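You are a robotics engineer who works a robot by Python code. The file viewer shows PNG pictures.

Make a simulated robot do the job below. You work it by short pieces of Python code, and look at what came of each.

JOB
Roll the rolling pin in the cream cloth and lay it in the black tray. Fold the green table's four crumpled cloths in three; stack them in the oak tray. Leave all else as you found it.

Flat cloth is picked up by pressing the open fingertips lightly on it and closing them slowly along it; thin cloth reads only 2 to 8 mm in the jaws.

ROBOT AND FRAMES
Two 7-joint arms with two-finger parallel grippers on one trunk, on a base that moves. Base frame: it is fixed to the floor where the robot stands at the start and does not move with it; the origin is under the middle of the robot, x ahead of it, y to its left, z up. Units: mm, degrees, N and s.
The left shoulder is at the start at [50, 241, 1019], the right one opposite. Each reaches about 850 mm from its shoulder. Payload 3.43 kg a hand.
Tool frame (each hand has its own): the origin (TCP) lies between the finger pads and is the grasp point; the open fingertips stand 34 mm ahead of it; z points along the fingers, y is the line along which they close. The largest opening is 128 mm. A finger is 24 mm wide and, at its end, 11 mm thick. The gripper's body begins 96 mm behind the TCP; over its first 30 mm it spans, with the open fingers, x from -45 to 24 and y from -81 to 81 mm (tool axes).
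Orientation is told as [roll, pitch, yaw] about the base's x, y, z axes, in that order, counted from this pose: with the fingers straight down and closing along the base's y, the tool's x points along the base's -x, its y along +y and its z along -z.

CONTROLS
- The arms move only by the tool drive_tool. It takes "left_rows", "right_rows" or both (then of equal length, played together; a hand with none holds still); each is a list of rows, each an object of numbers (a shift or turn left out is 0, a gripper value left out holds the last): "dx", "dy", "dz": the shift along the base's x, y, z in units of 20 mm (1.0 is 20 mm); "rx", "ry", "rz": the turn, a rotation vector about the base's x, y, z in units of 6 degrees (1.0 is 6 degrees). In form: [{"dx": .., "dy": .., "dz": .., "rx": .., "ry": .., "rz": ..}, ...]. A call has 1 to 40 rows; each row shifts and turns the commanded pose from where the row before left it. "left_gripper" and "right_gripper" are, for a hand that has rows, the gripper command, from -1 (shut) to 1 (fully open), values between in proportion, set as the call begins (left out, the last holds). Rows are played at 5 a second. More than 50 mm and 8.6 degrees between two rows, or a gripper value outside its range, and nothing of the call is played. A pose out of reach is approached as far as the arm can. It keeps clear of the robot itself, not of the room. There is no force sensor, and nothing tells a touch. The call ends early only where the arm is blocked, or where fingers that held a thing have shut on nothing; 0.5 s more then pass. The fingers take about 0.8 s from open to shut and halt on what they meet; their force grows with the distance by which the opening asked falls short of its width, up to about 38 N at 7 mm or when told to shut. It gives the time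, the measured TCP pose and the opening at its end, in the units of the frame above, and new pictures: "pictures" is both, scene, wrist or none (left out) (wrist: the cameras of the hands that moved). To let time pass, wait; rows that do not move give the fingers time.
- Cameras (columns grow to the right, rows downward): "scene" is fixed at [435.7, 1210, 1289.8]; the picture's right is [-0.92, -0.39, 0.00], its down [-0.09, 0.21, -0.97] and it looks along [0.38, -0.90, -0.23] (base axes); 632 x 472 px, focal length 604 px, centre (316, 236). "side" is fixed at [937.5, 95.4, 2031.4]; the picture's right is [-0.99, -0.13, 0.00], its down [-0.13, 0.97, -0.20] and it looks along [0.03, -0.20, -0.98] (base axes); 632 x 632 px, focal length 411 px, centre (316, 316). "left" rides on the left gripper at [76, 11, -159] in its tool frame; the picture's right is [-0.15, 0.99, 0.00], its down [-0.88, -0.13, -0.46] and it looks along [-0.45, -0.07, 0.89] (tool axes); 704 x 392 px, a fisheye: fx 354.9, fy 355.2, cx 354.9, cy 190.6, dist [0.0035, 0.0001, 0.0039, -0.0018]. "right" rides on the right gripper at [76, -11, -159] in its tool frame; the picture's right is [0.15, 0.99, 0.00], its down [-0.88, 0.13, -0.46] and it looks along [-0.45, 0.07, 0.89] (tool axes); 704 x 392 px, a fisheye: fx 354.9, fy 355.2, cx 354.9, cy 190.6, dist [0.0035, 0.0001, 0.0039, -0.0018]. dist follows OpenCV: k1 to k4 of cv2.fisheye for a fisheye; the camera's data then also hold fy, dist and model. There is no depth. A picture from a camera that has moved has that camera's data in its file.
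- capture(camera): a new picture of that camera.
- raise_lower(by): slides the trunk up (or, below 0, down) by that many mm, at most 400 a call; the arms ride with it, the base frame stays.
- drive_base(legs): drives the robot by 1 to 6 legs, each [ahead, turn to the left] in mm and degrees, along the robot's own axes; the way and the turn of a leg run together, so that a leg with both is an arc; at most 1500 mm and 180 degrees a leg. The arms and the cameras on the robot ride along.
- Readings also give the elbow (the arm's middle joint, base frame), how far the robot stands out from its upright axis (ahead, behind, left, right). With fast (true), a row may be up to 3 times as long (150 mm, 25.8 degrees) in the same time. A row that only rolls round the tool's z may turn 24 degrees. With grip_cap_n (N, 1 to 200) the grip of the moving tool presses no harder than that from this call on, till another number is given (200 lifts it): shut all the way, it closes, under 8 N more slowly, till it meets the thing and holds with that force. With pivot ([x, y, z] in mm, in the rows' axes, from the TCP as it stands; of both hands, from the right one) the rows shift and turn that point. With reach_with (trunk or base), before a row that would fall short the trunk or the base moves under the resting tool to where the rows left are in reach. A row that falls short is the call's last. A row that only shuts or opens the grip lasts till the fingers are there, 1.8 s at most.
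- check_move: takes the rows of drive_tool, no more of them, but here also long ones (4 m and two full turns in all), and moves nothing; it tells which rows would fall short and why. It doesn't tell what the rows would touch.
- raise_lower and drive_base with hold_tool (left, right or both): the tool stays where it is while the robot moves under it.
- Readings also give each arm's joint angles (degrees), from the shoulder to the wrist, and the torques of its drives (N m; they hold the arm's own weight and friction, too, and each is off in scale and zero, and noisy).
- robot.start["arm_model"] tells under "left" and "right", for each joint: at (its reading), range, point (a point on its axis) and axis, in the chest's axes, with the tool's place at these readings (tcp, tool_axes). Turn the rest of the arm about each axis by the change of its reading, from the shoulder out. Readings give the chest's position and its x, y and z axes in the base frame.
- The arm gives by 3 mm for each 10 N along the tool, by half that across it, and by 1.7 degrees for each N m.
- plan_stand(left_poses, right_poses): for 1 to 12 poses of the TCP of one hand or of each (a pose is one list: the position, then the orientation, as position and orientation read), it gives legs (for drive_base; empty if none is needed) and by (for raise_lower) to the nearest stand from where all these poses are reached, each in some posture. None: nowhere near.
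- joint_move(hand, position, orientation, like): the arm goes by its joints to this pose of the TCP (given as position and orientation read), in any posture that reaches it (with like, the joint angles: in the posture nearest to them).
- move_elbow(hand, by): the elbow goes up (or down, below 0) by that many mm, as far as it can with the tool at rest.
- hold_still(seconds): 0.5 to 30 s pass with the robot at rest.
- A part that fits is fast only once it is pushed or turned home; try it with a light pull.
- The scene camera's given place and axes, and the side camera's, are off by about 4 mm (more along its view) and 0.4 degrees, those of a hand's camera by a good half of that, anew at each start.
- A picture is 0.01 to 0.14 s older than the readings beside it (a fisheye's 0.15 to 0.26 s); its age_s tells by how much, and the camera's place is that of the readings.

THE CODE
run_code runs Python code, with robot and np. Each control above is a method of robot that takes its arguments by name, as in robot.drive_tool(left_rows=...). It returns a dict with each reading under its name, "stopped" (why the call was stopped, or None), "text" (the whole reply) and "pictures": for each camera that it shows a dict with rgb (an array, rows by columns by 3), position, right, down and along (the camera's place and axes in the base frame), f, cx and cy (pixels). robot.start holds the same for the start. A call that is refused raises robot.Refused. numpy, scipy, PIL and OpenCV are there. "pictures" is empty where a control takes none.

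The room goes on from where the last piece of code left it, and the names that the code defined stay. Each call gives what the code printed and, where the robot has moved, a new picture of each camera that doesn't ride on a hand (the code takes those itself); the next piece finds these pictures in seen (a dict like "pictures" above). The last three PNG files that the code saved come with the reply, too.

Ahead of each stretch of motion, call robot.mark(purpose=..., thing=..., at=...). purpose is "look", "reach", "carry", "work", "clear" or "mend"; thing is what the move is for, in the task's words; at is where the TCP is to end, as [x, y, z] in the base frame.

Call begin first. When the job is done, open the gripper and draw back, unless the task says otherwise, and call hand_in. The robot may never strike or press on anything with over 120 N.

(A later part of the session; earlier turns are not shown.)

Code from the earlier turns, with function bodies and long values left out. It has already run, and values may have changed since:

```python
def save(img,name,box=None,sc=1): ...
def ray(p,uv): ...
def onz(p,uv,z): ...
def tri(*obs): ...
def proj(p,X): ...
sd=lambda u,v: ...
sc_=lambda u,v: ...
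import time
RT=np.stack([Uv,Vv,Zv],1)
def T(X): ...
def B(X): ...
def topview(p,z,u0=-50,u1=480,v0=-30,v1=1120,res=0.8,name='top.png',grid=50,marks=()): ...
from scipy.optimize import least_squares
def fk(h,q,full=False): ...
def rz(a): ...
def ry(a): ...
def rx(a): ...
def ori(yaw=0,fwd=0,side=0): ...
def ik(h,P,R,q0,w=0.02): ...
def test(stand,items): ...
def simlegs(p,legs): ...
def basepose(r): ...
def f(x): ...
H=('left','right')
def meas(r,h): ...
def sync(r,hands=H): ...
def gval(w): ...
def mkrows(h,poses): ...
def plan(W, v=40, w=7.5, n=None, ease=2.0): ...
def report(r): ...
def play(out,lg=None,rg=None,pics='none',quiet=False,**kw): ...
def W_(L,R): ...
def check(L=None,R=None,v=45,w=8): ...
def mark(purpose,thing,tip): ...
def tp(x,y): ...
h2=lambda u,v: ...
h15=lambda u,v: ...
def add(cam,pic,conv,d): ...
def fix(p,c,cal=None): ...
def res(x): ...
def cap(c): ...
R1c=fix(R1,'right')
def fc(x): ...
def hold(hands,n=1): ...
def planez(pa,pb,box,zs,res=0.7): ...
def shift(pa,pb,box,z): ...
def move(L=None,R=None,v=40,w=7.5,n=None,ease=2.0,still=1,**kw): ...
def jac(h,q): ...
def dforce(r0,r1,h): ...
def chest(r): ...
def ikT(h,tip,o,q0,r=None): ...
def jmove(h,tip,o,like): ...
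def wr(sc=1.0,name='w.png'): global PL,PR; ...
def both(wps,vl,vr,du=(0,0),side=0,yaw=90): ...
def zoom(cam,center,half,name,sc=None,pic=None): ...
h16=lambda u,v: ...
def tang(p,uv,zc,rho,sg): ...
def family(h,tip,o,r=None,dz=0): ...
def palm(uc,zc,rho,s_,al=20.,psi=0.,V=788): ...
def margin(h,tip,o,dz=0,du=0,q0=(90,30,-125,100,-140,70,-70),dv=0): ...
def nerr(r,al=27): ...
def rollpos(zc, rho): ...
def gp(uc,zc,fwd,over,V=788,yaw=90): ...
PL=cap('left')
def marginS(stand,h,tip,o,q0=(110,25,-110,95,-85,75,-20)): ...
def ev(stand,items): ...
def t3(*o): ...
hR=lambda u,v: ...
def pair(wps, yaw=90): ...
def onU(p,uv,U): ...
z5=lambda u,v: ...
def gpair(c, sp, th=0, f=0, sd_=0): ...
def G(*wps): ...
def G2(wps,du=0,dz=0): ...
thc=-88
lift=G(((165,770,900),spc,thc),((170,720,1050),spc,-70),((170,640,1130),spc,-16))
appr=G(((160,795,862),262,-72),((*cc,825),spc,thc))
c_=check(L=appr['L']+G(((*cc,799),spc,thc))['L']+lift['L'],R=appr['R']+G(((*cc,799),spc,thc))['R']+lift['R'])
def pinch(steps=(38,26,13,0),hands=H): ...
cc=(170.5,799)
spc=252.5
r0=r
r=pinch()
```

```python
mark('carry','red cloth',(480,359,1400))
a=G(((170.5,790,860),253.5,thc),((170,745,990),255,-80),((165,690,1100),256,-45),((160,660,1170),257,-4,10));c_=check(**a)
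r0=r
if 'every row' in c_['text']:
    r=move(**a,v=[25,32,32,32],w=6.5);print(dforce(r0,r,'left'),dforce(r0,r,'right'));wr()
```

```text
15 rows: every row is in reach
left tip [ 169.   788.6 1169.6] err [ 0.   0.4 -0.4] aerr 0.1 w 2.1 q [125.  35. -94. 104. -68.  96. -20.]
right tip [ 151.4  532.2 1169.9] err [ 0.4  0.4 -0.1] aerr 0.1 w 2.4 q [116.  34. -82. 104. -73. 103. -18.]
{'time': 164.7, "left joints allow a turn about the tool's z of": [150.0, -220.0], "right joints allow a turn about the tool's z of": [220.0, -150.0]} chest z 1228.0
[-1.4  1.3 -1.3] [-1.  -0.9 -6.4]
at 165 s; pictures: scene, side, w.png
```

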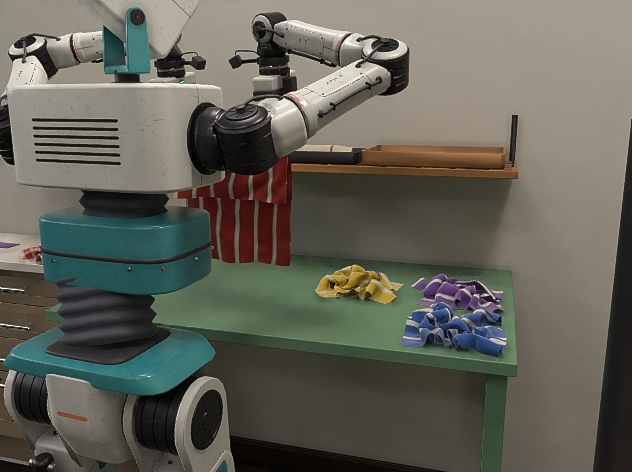

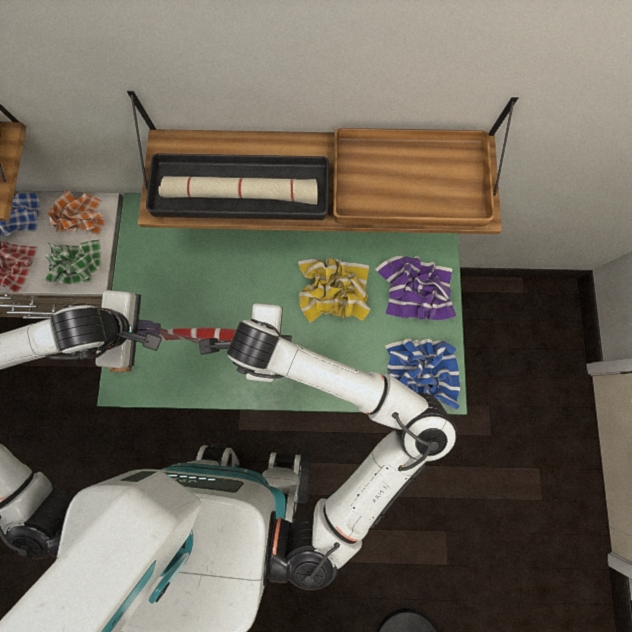

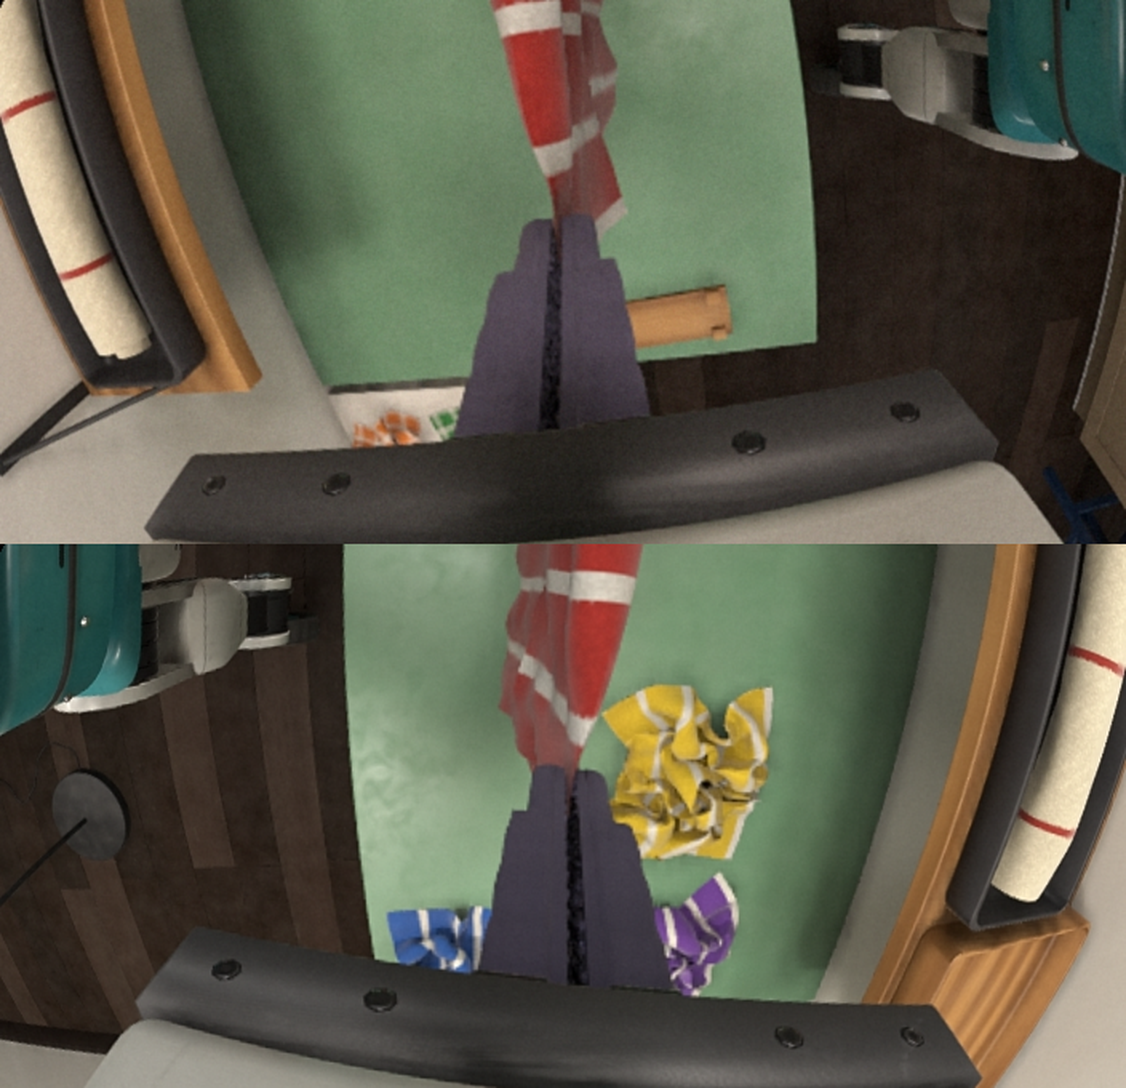

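```python
p0=np.array([*T(r['chest position'])[:2],-4.1])
def f(x): return simlegs(p0,[[-x[0],-86],[x[1],0],[120,90]])[-1,:2]-[-250,312]
x=least_squares(f,[80,330]).x;legs=[[-round(x[0]),-86],[round(x[1]),0],[120,90]];print(legs,simlegs(p0,legs)[19::20].round())
r=robot.drive_base(legs=legs);sync(r);print(basepose(r),T(r['chest position']),r['stopped'],r.get('cut short'));report(r)
```

```text
[[-95, -86], [364, 0], [120, 90]] [[-309.  710.  -47.]
 [-326.  753.  -90.]
 [-326.  571.  -90.]
 [-326.  389.  -90.]
 [-304.  335.  -45.]
 [-250.  312.   -0.]]
[-247.4  306.7   -0.7] [-246.9  306.3 1228. ] None None
left tip [ 182.6  429.6 1169.3] err [0. 0. 0.] aerr 0.0 w 2.1 q [125.  35. -93. 104. -68.  96. -20.]
right tip [ 179.1  172.6 1169.7] err [0. 0. 0.] aerr 0.0 w 2.4 q [116.  34. -82. 104. -73. 102. -18.]
{'time': 176.8} chest z 1228.0
at 177 s; pictures: scene, side
```

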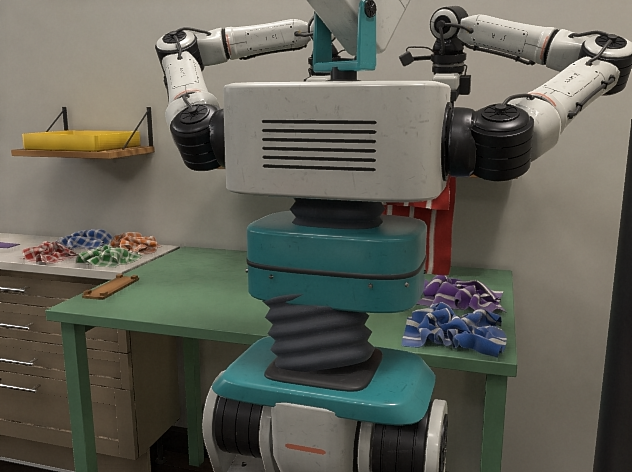

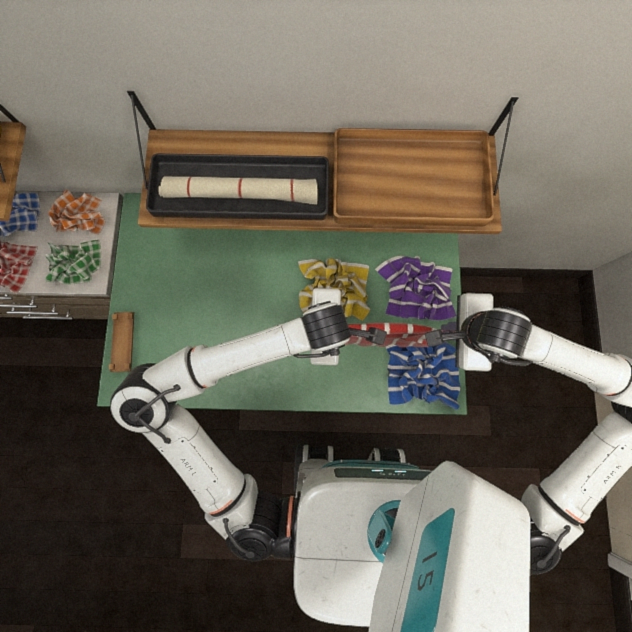

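```python
r=robot.drive_base(legs=[[25,0]]);sync(r);print(basepose(r),T(r['chest position']))
def traypath(sp,zf=1126,U0=485,Lt=240,La=100,Vc=231,th=0):
    W=lambda u,h,f:((u,Vc,zf+h),sp,th,f)
    over=[W(390,Lt+62,48),W(U0-17,Lt+45,55),W(U0-15,Lt+8,56)]
    out=[W(U0-7,Lt-4,57),W(U0+15,Lt-20,58),W(U0+70,Lt-75,61),W(U0+123,Lt-128,64),W(U0+125,La+5,64)]
    back=[W(U0+115,La,63),W(U0+75,La-40,56),W(U0+42,28,50),W(U0+25,13,47)]
    return over,out,back
over,out_,back=traypath(257)
c_=check(**G(((270,270,1340),257,0,30),*over,*out_,*back))
```

```text
[-221.6  308.2   -1. ] [-220.9  306.  1227.9]
18 rows: every row is in reach
at 179 s; pictures: scene, side
```

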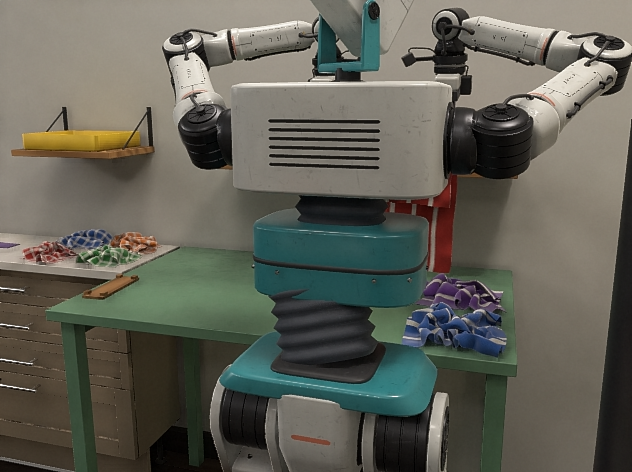

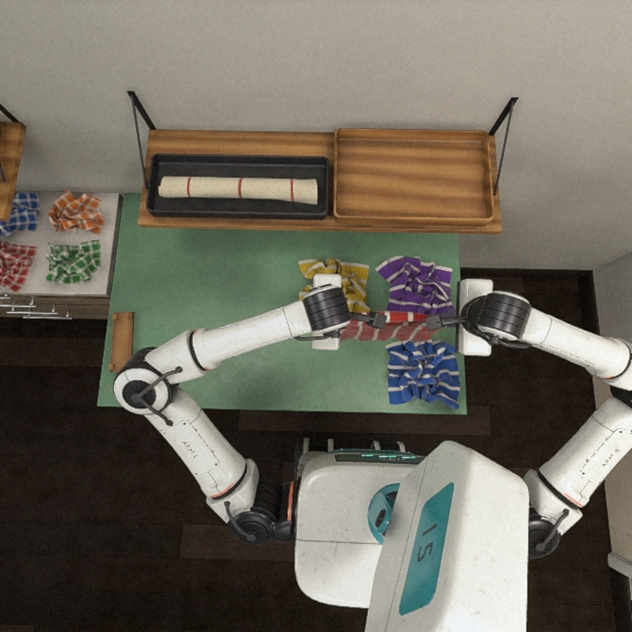

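```python
mark('carry','red cloth',(470,359,1380))
ov=[over[0],over[1],((470,231,1126+255),257,0,56)]
r=move(**G(((265,265,1345),257,0,30),*ov),v=[36,30,20,14],w=6,ease=2.5)
time.sleep(1.0);wr()
C2=zoom('scene',(480,231,1250),(90,80),'a.png',sc=6)
S2=cap('side');save(S2['rgb'],'b.png',(310,60,550,260),5)
```

```text
left tip [ 469.9  359.3 1381. ] err [-0.1 -0.2  0. ] aerr 0.1 w 2.4 q [130.  10. -98.  61. -99.  74. -36.]
right tip [ 469.2  102.7 1380.4] err [-0.8  0.2 -0.6] aerr 0.1 w 2.4 q [ 127.   30.  -92.   71. -101.   73.  -48.]
{'time': 183.4, "left joints allow a turn about the tool's z of": [130.0, -210.0], "right joints allow a turn about the tool's z of": [220.0, -120.0]} chest z 1227.9
a.png box (343, 34, 523, 194) scale 6
at 185 s; pictures: scene, side, w.png, a.png, b.png
```

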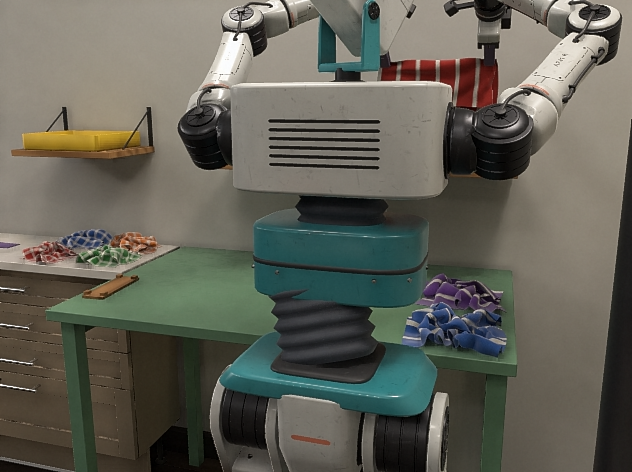

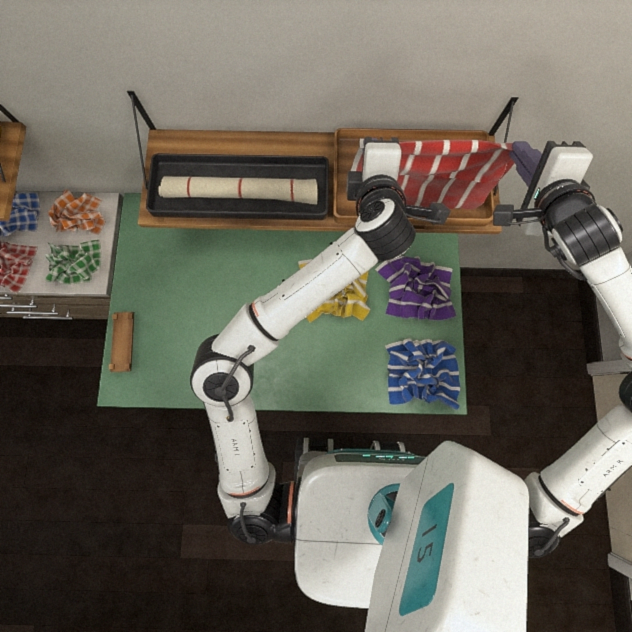

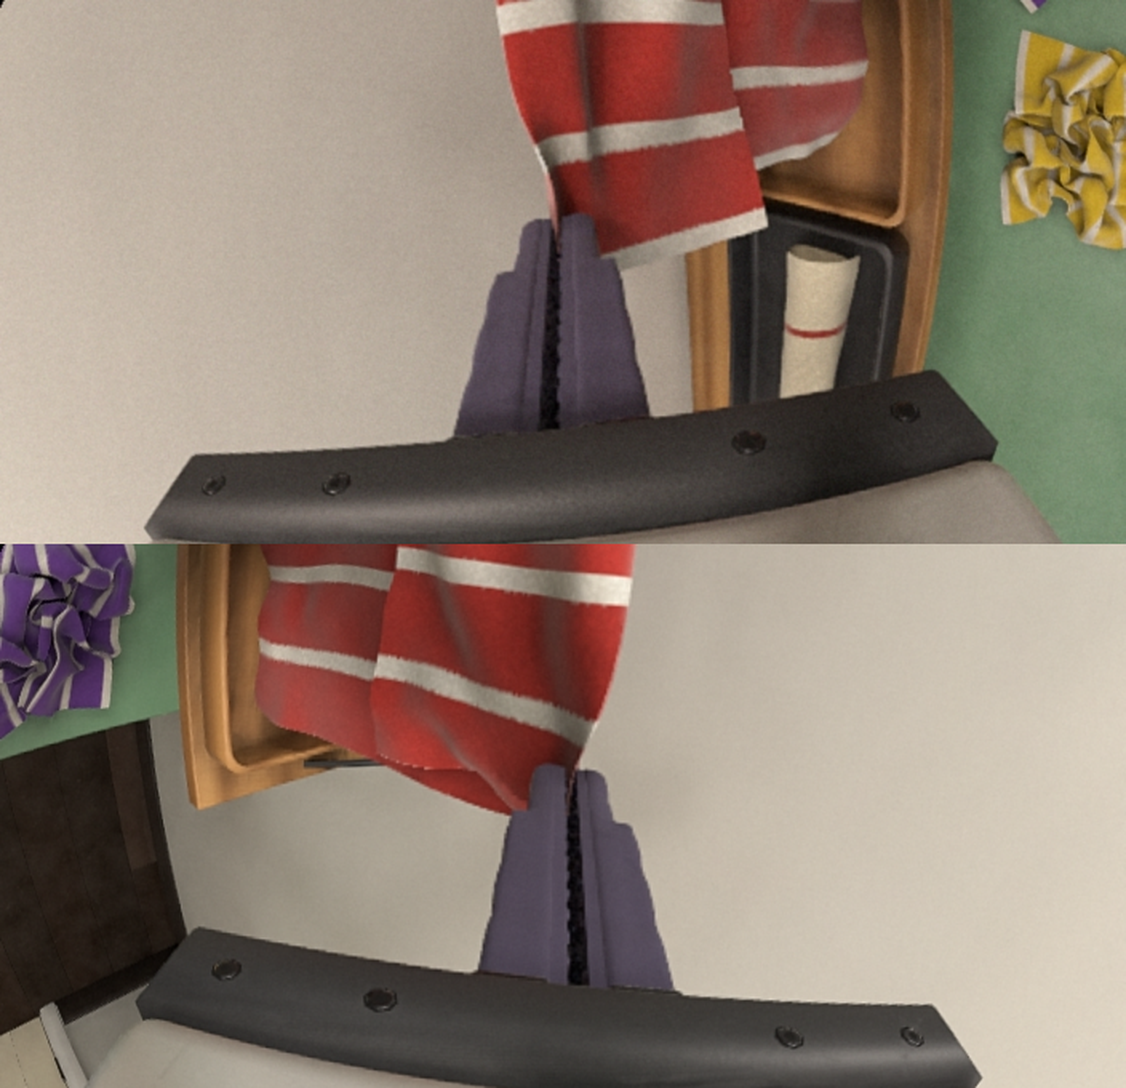

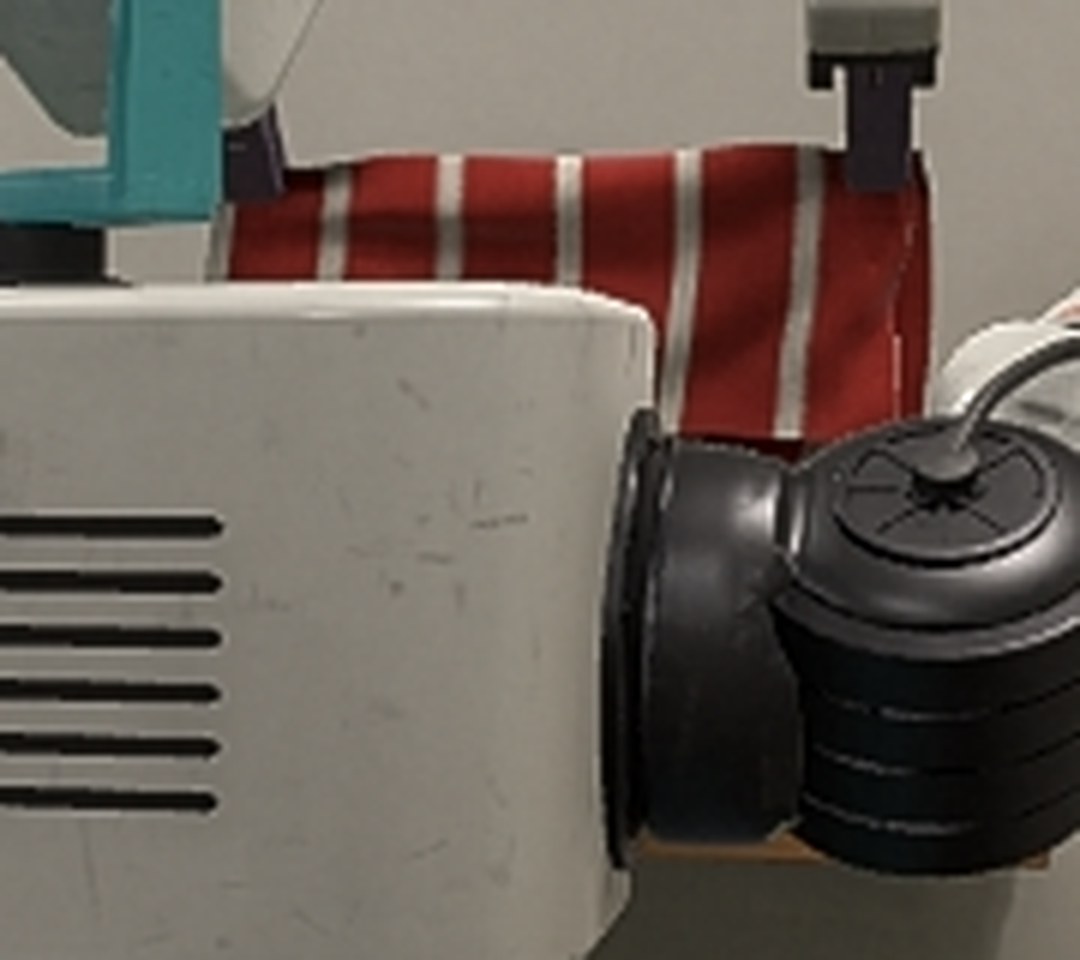

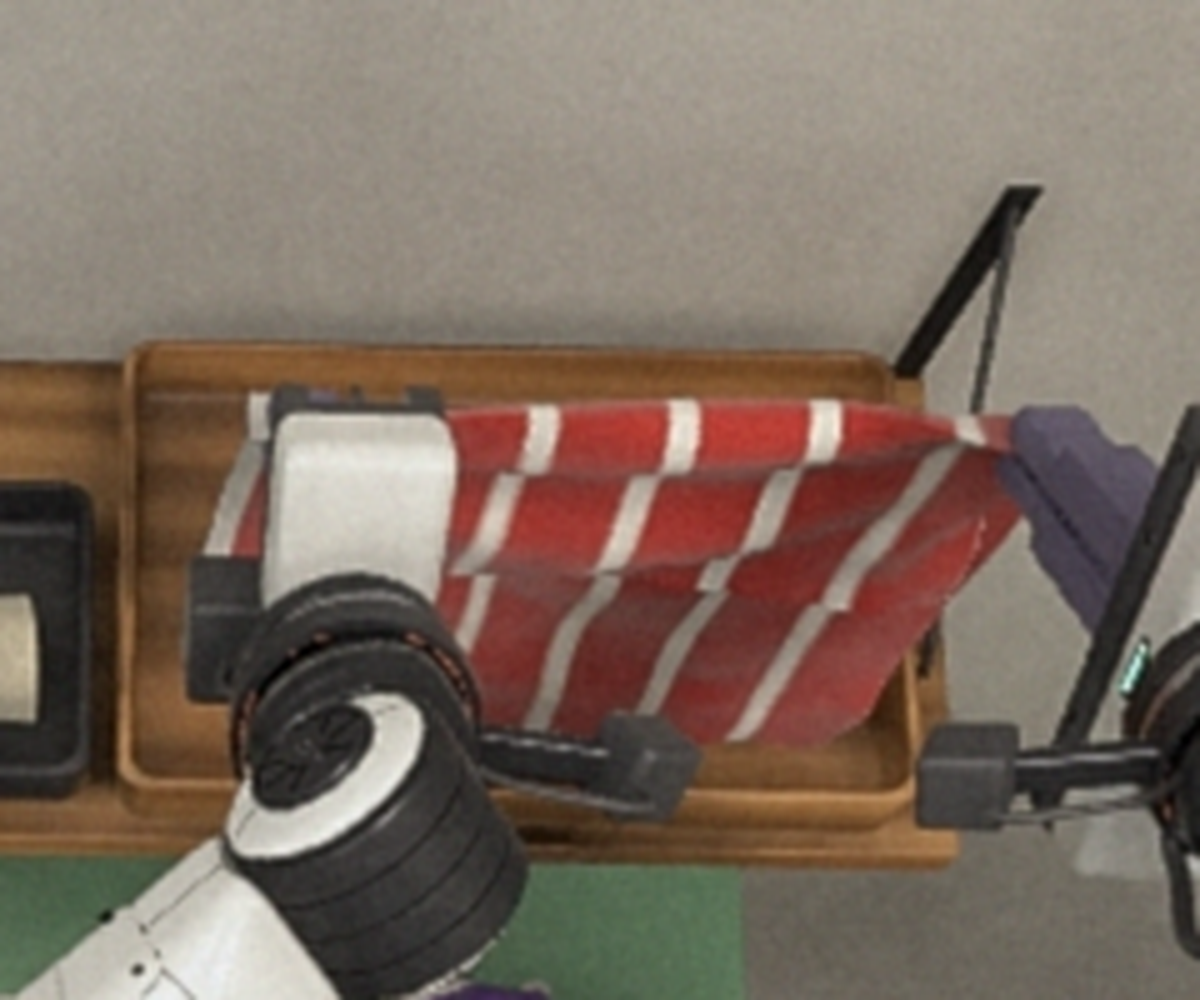

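```python
s5=lambda u,v:(310+u/5-0.5,60+v/5-0.5)
print('B s1',t3((PR,hR(259,644)),(S2,s5(738,738))))
print('B s2',t3((PR,hR(270,573)),(S2,s5(648,715))))
print('A s1',t3((PR,hR(376,666)),(S2,s5(835,606))),t3((PR,hR(376,666)),(C2,(343+790/6-.5,34+438/6-.5))))
print('A s2',t3((PR,hR(398,558)),(S2,s5(712,590))))
def onV(p,uv,V):
    o,d=ray(p,uv);o=T(o);d=d@RT;return o+d*(V-o[1])/d[1]
print('left B',onU(PL,h16(866,68),480),onU(PL,h16(866,68),490),'left A',onU(PL,h16(740,119),472),onU(PL,h16(766,228),472),t3((PL,h16(766,228)),(S2,s5(203,556))))
```

```text
B s1 (array([ 469.8,  129.4, 1147.8]), np.float64(1.5))
B s2 (array([ 473.3,  173.6, 1157.1]), np.float64(3.4))
A s1 (array([ 466.6,  132.6, 1272.2]), np.float64(0.5)) (array([ 467.4,  131.2, 1271.1]), np.float64(1.4))
A s2 (array([ 469.8,  182.9, 1277.3]), np.float64(0.0))
left B [ 480.   318.6 1131.1] [ 490.   320.5 1111.8] left A [ 472.   331.2 1274. ] [ 472.   390.4 1256.9] (array([ 478.2,  387.6, 1262.6]), np.float64(8.8))
at 185 s; pictures: none, as the robot has not moved
```

```python
def traypath(sp,zf=1126,U0=484,Lt=232,La=109,Vc=231,th=0):
    W=lambda u,h,f:((u,Vc,zf+h),sp,th,f)
    ut=U0+Lt+8-(La+3)
    over=[W(390,Lt+65,48),W(U0-16,Lt+48,55),W(U0-12,Lt+20,56)]
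    out=[W(U0-5,Lt+5,57),W(U0+7,Lt-5,58),W(U0+28,Lt-20,59),W(U0+80,Lt-72,62),W(ut,La+3,65)]
    back=[W(ut-9,La-4,64),W(ut-52,La-46,57),W(ut-92,La-82,50),W(ut-La-4,13,47)]
    return over,out,back
over,out_,back=traypath(257)
c_=check(**G(*out_,*back))
mark('work','red cloth',(612,359,1238))
if 'every row' in c_['text']:
    r=move(**G(*out_),v=[12,12,16,20,18],w=6,ease=2);wr()
    S2=cap('side');save(S2['rgb'],'b.png',(310,60,550,260),5)
```

```text
8 rows: every row is in reach
left tip [ 611.6  359.7 1238.1] err [-0.4  0.2  0.1] aerr 0.3 w 2.4 q [ 110.    4. -107.   45. -117.   48.  -30.]
right tip [ 611.4  102.5 1238.6] err [-0.6 -0.   0.6] aerr 0.2 w 2.4 q [ 107.   22.  -98.   56. -120.   45.  -41.]
{'time': 188.4, "left joints allow a turn about the tool's z of": [140.0, -220.0], "right joints allow a turn about the tool's z of": [240.0, -130.0]} chest z 1227.9
at 189 s; pictures: scene, side, w.png, b.png
```

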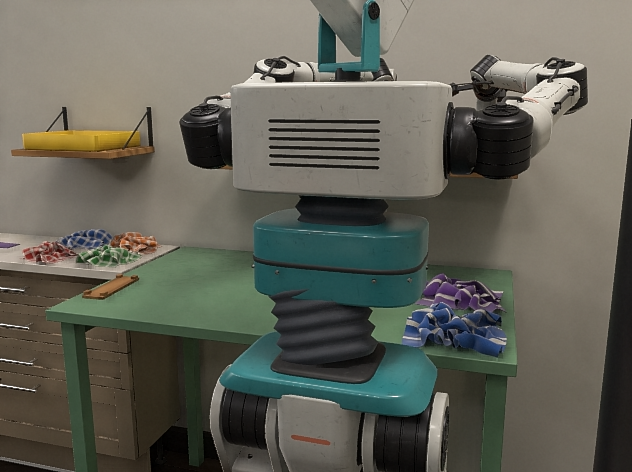

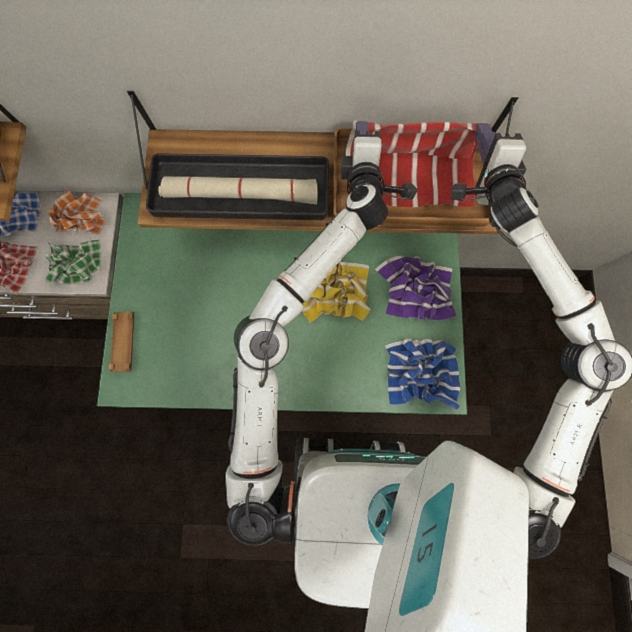

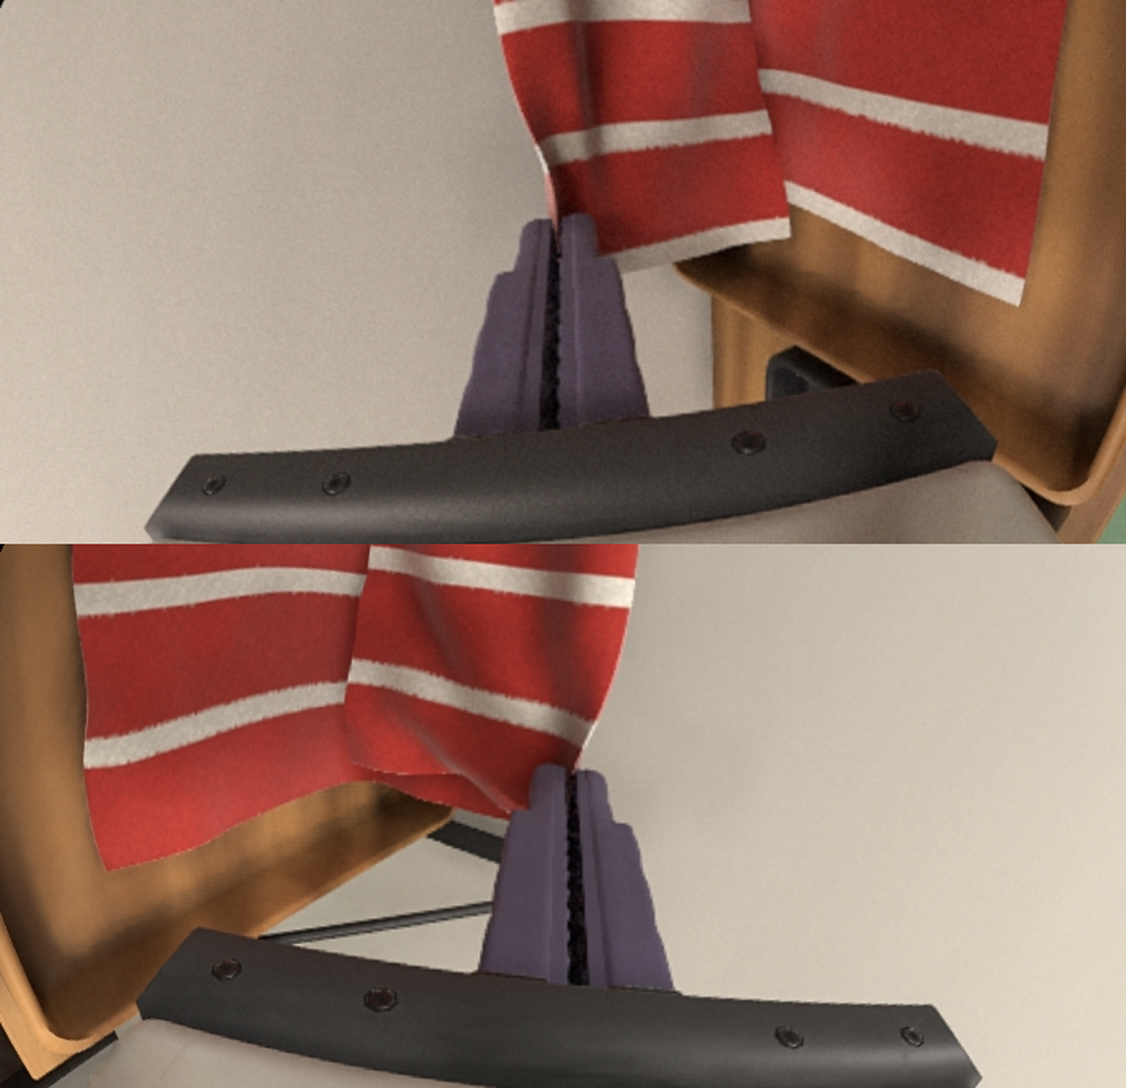

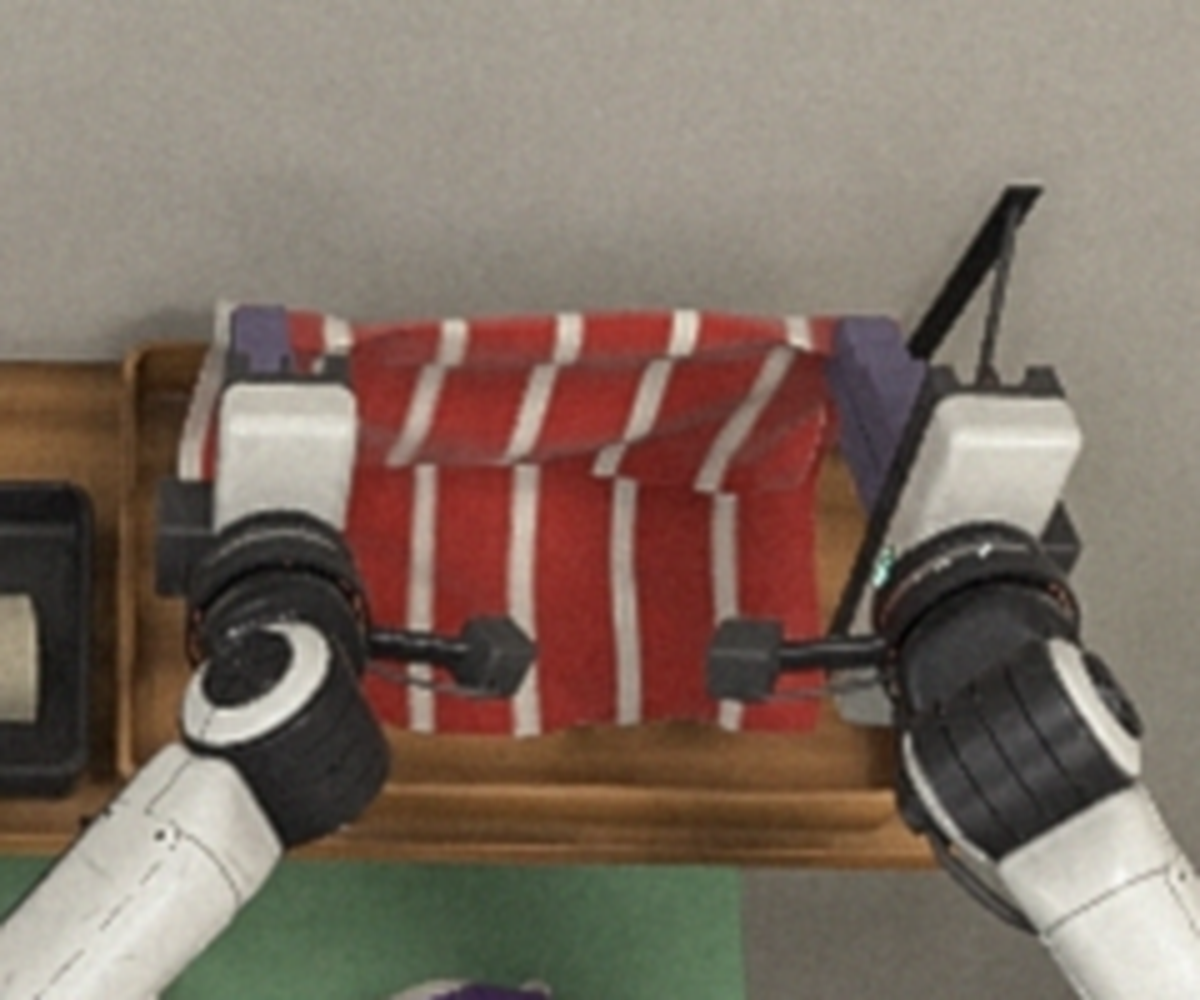

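```python
print('B',T(onz(PL,h16(1020,305),1127)),T(onz(PR,hR(106,870),1127)),T(onz(S2,s5(527,736),1127)),T(onz(S2,s5(812,730),1127)))
print('A',t3((PR,hR(349,670)),(S2,s5(708,491))),t3((PR,hR(369,556)),(S2,s5(603,475))),t3((PL,h16(790,238)),(S2,s5(180,478))))
mark('work','red cloth',(499,359,1139))
r=move(**G(*back),v=[12,18,18,14],w=6,ease=2);wr()
S2=cap('side');_=topview(S2,1130,400,720,0,460,res=0.4,name='b.png')
```

```text
B [ 490.1  373.4 1127. ] [ 487.2   85.5 1127. ] [ 480.3  221.2 1127. ] [ 486.9   86.8 1127. ]
A (array([ 607.8,  133. , 1130.9]), np.float64(0.6)) (array([ 614.5,  183.2, 1131.7]), np.float64(0.3)) (array([ 611.6,  387.1, 1122.9]), np.float64(1.8))
left tip [ 497.9  358.7 1139.4] err [-1.1 -0.8  0.4] aerr 0.2 w 2.1 q [ 112.   14. -106.   74. -110.   63.  -22.]
right tip [ 497.9  102.6 1139.3] err [-1.1  0.1  0.3] aerr 0.3 w 2.4 q [ 108.   34. -100.   82. -112.   61.  -35.]
{'time': 191.0, "left joints allow a turn about the tool's z of": [150.0, -220.0], "right joints allow a turn about the tool's z of": [240.0, -140.0]} chest z 1228.7
at 192 s; pictures: scene, side, w.png, b.png
```

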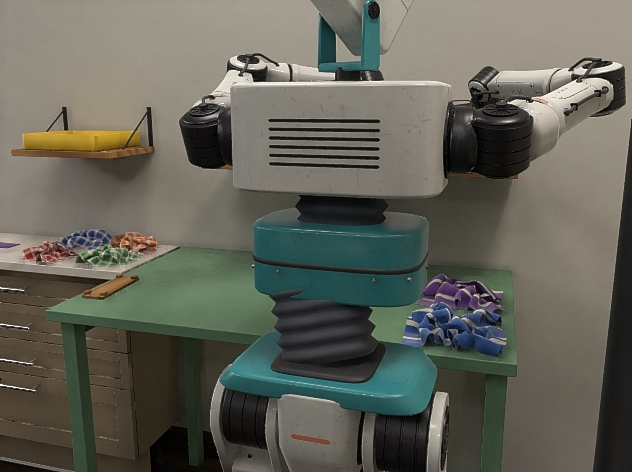

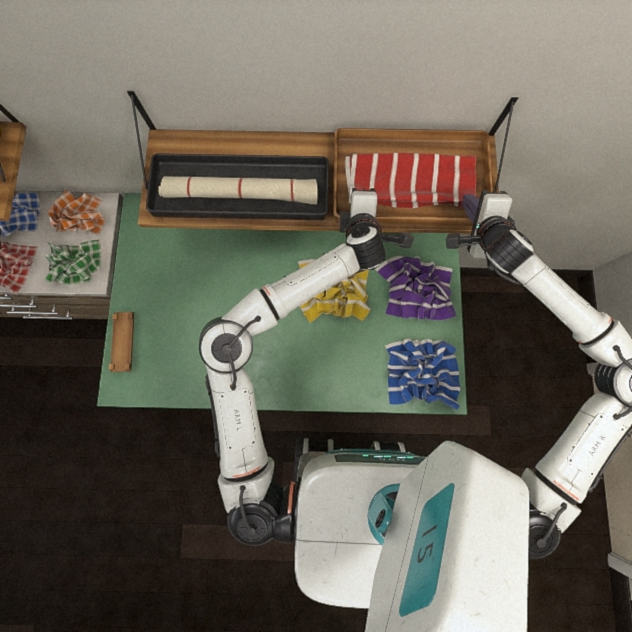

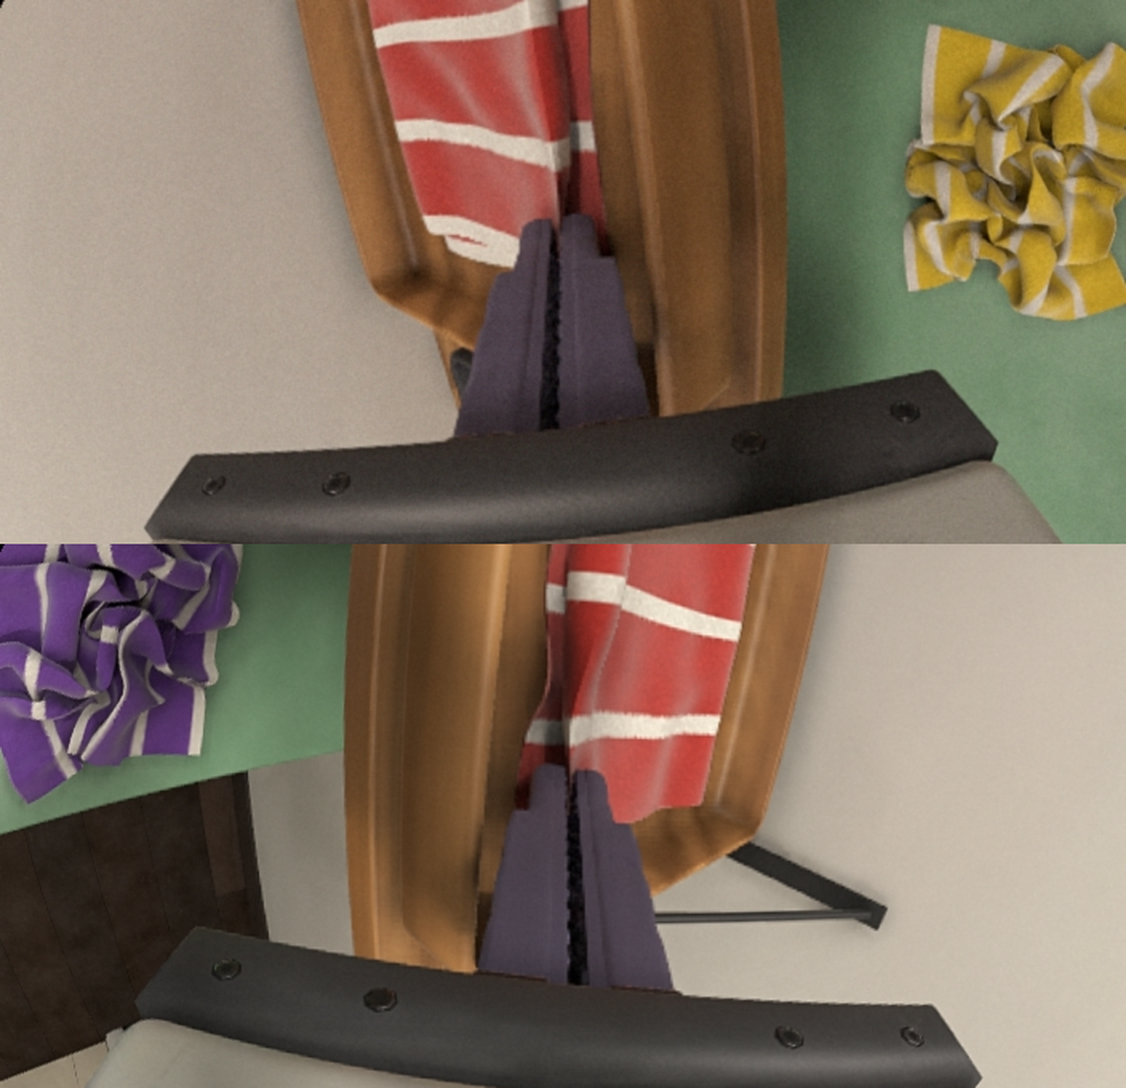

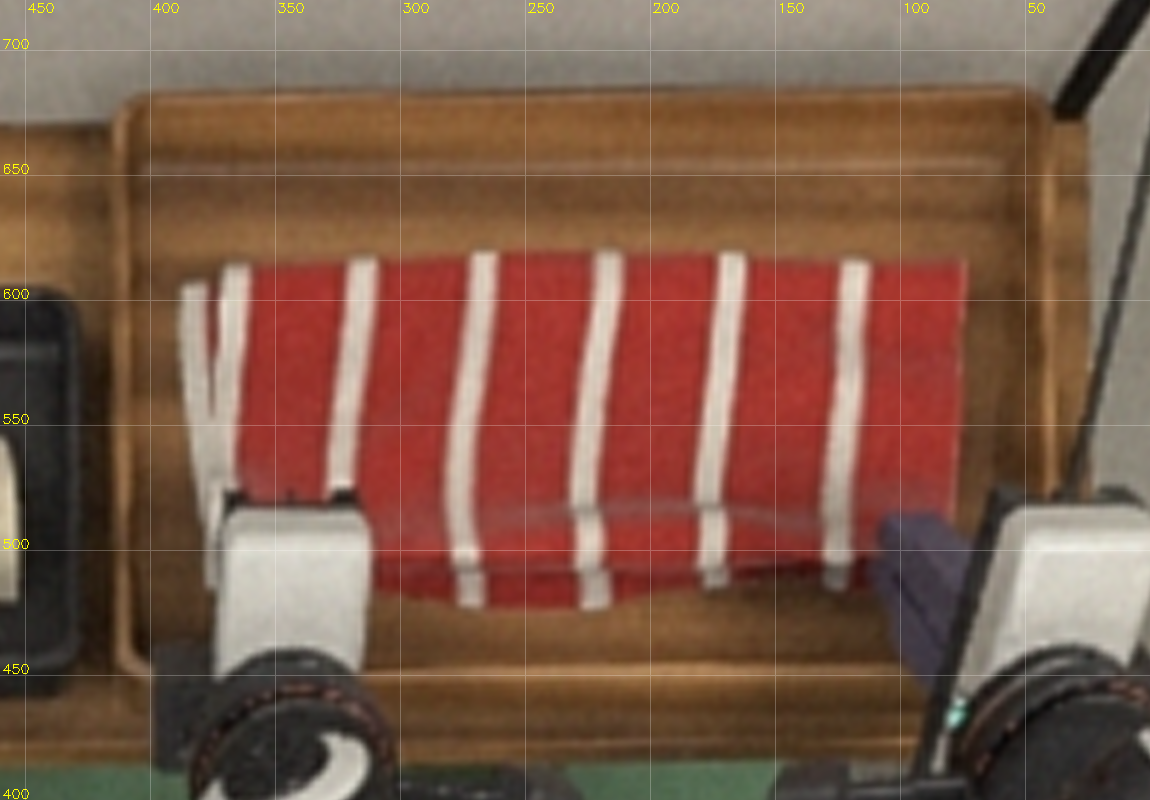

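```python
mark('clear','red cloth',(380,359,1250))
r=move(**G(((498,231,1143),257,0,45)),n=3,ease=0,still=0,lg=17,rg=17,quiet=True)
r=move(**G(((490,231,1151),257,0,42),((470,231,1178),257,0,40),((425,231,1225),257,0,36),((370,240,1240),257,0,30)),v=[8,14,28,32])
wr();S2=cap('side');_=topview(S2,1130,400,720,0,460,res=0.4,name='b.png')
```

```text
left tip [ 368.7  369.2 1240.6] err [-1.3  0.7  0.6] aerr 0.4 w 17.1 q [126.  18. -96.  77. -84.  87. -31.]
right tip [ 368.6  111.4 1240.2] err [-1.4 -0.1  0.2] aerr 0.3 w 17.4 q [123.  35. -93.  84. -87.  88. -42.]
{'time': 195.8, "left joints allow a turn about the tool's z of": [140.0, -200.0], "right joints allow a turn about the tool's z of": [210.0, -130.0]} chest z 1227.1
at 196 s; pictures: scene, side, w.png, b.png
```

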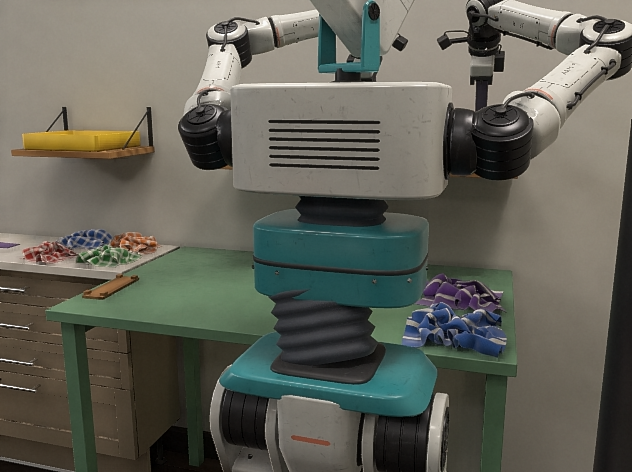

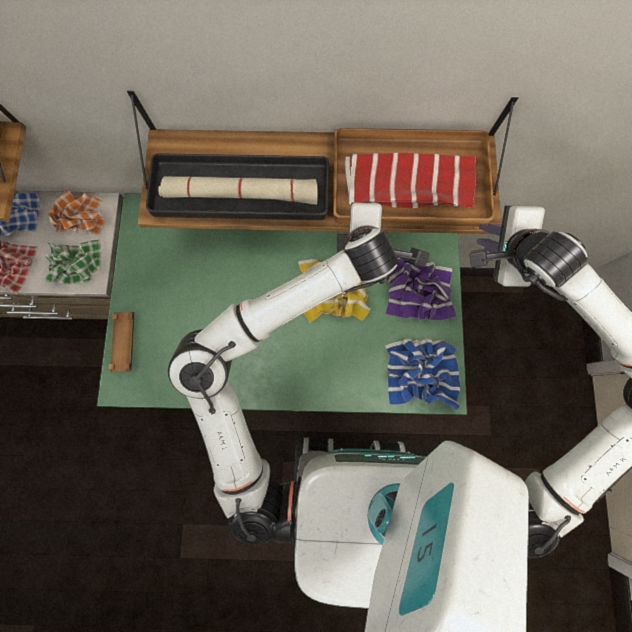

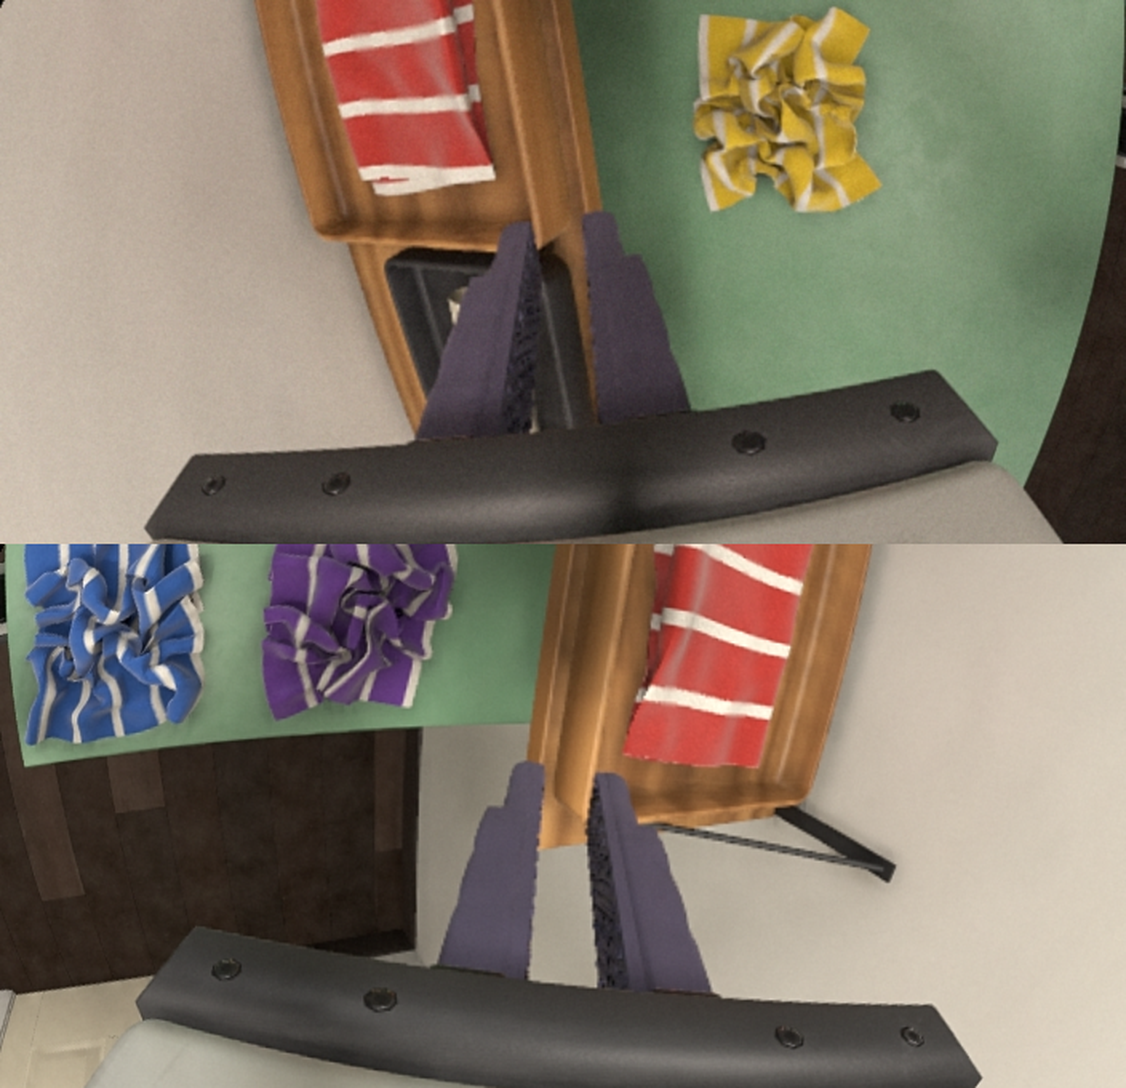

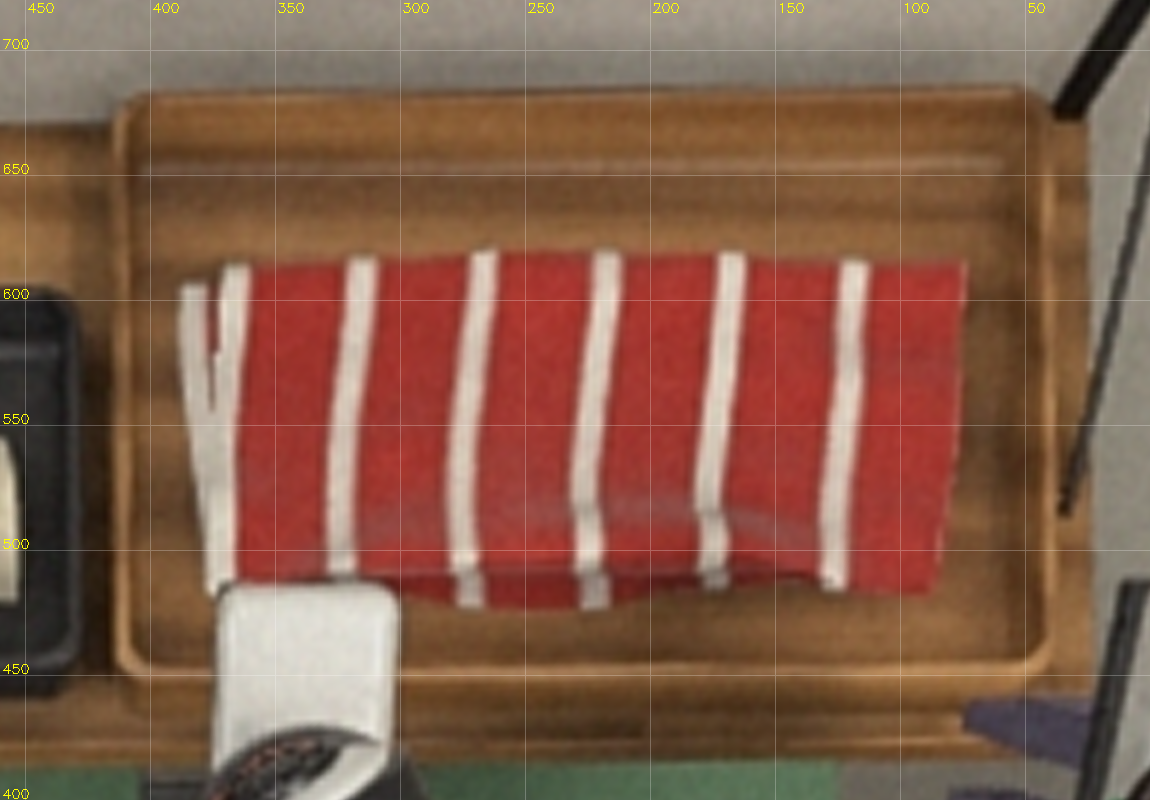

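```python
PLt,PRt,S2t=PL,PR,S2
def stereo(pa,pb,U,V,zs,half=14):
    return planez(pa,pb,(U-half,U+half,V-half,V+half),zs,res=0.5)
save(PR['rgb'],'a.png',(370,0,530,160),6)
zs2=np.arange(1120,1165,1.)
for V in (172,125): print(V,[stereo(PR,S2,U,V,zs2,10) for U in (490,500,510,525,560,595)])
for V in (322,372): print(V,[stereo(PL,S2,U,V,zs2,10) for U in (500,510,525,560,595)])
_=topview(PL,803,230,500,250,550,res=0.3,name='b.png',grid=25)
_=topview(R1c,803,230,500,250,550,res=0.3,name='c.png',grid=25)
```

```text
172 [(np.float64(1145.0), 0.76), (np.float64(1142.0), 0.68), (np.float64(1136.0), 0.47), (np.float64(1130.0), 0.92), (np.float64(1128.0), 0.89), (np.float64(1132.0), 0.91)]
125 [(np.float64(1141.0), 0.88), (np.float64(1136.0), 0.93), (np.float64(1132.0), 0.94), (np.float64(1129.0), 0.91), (np.float64(1130.0), 0.93), (np.float64(1137.0), 0.95)]
322 [(np.float64(1135.0), 0.79), (np.float64(1131.0), 0.94), (np.float64(1129.0), 0.94), (np.float64(1127.0), 0.95), (np.float64(1131.0), 0.91)]
372 [(np.float64(1132.0), 0.83), (np.float64(1133.0), 0.79), (np.float64(1132.0), 0.72), (np.float64(1128.0), 0.9), (np.float64(1129.0), 0.85)]
at 196 s; pictures: a.png, b.png, c.png
```

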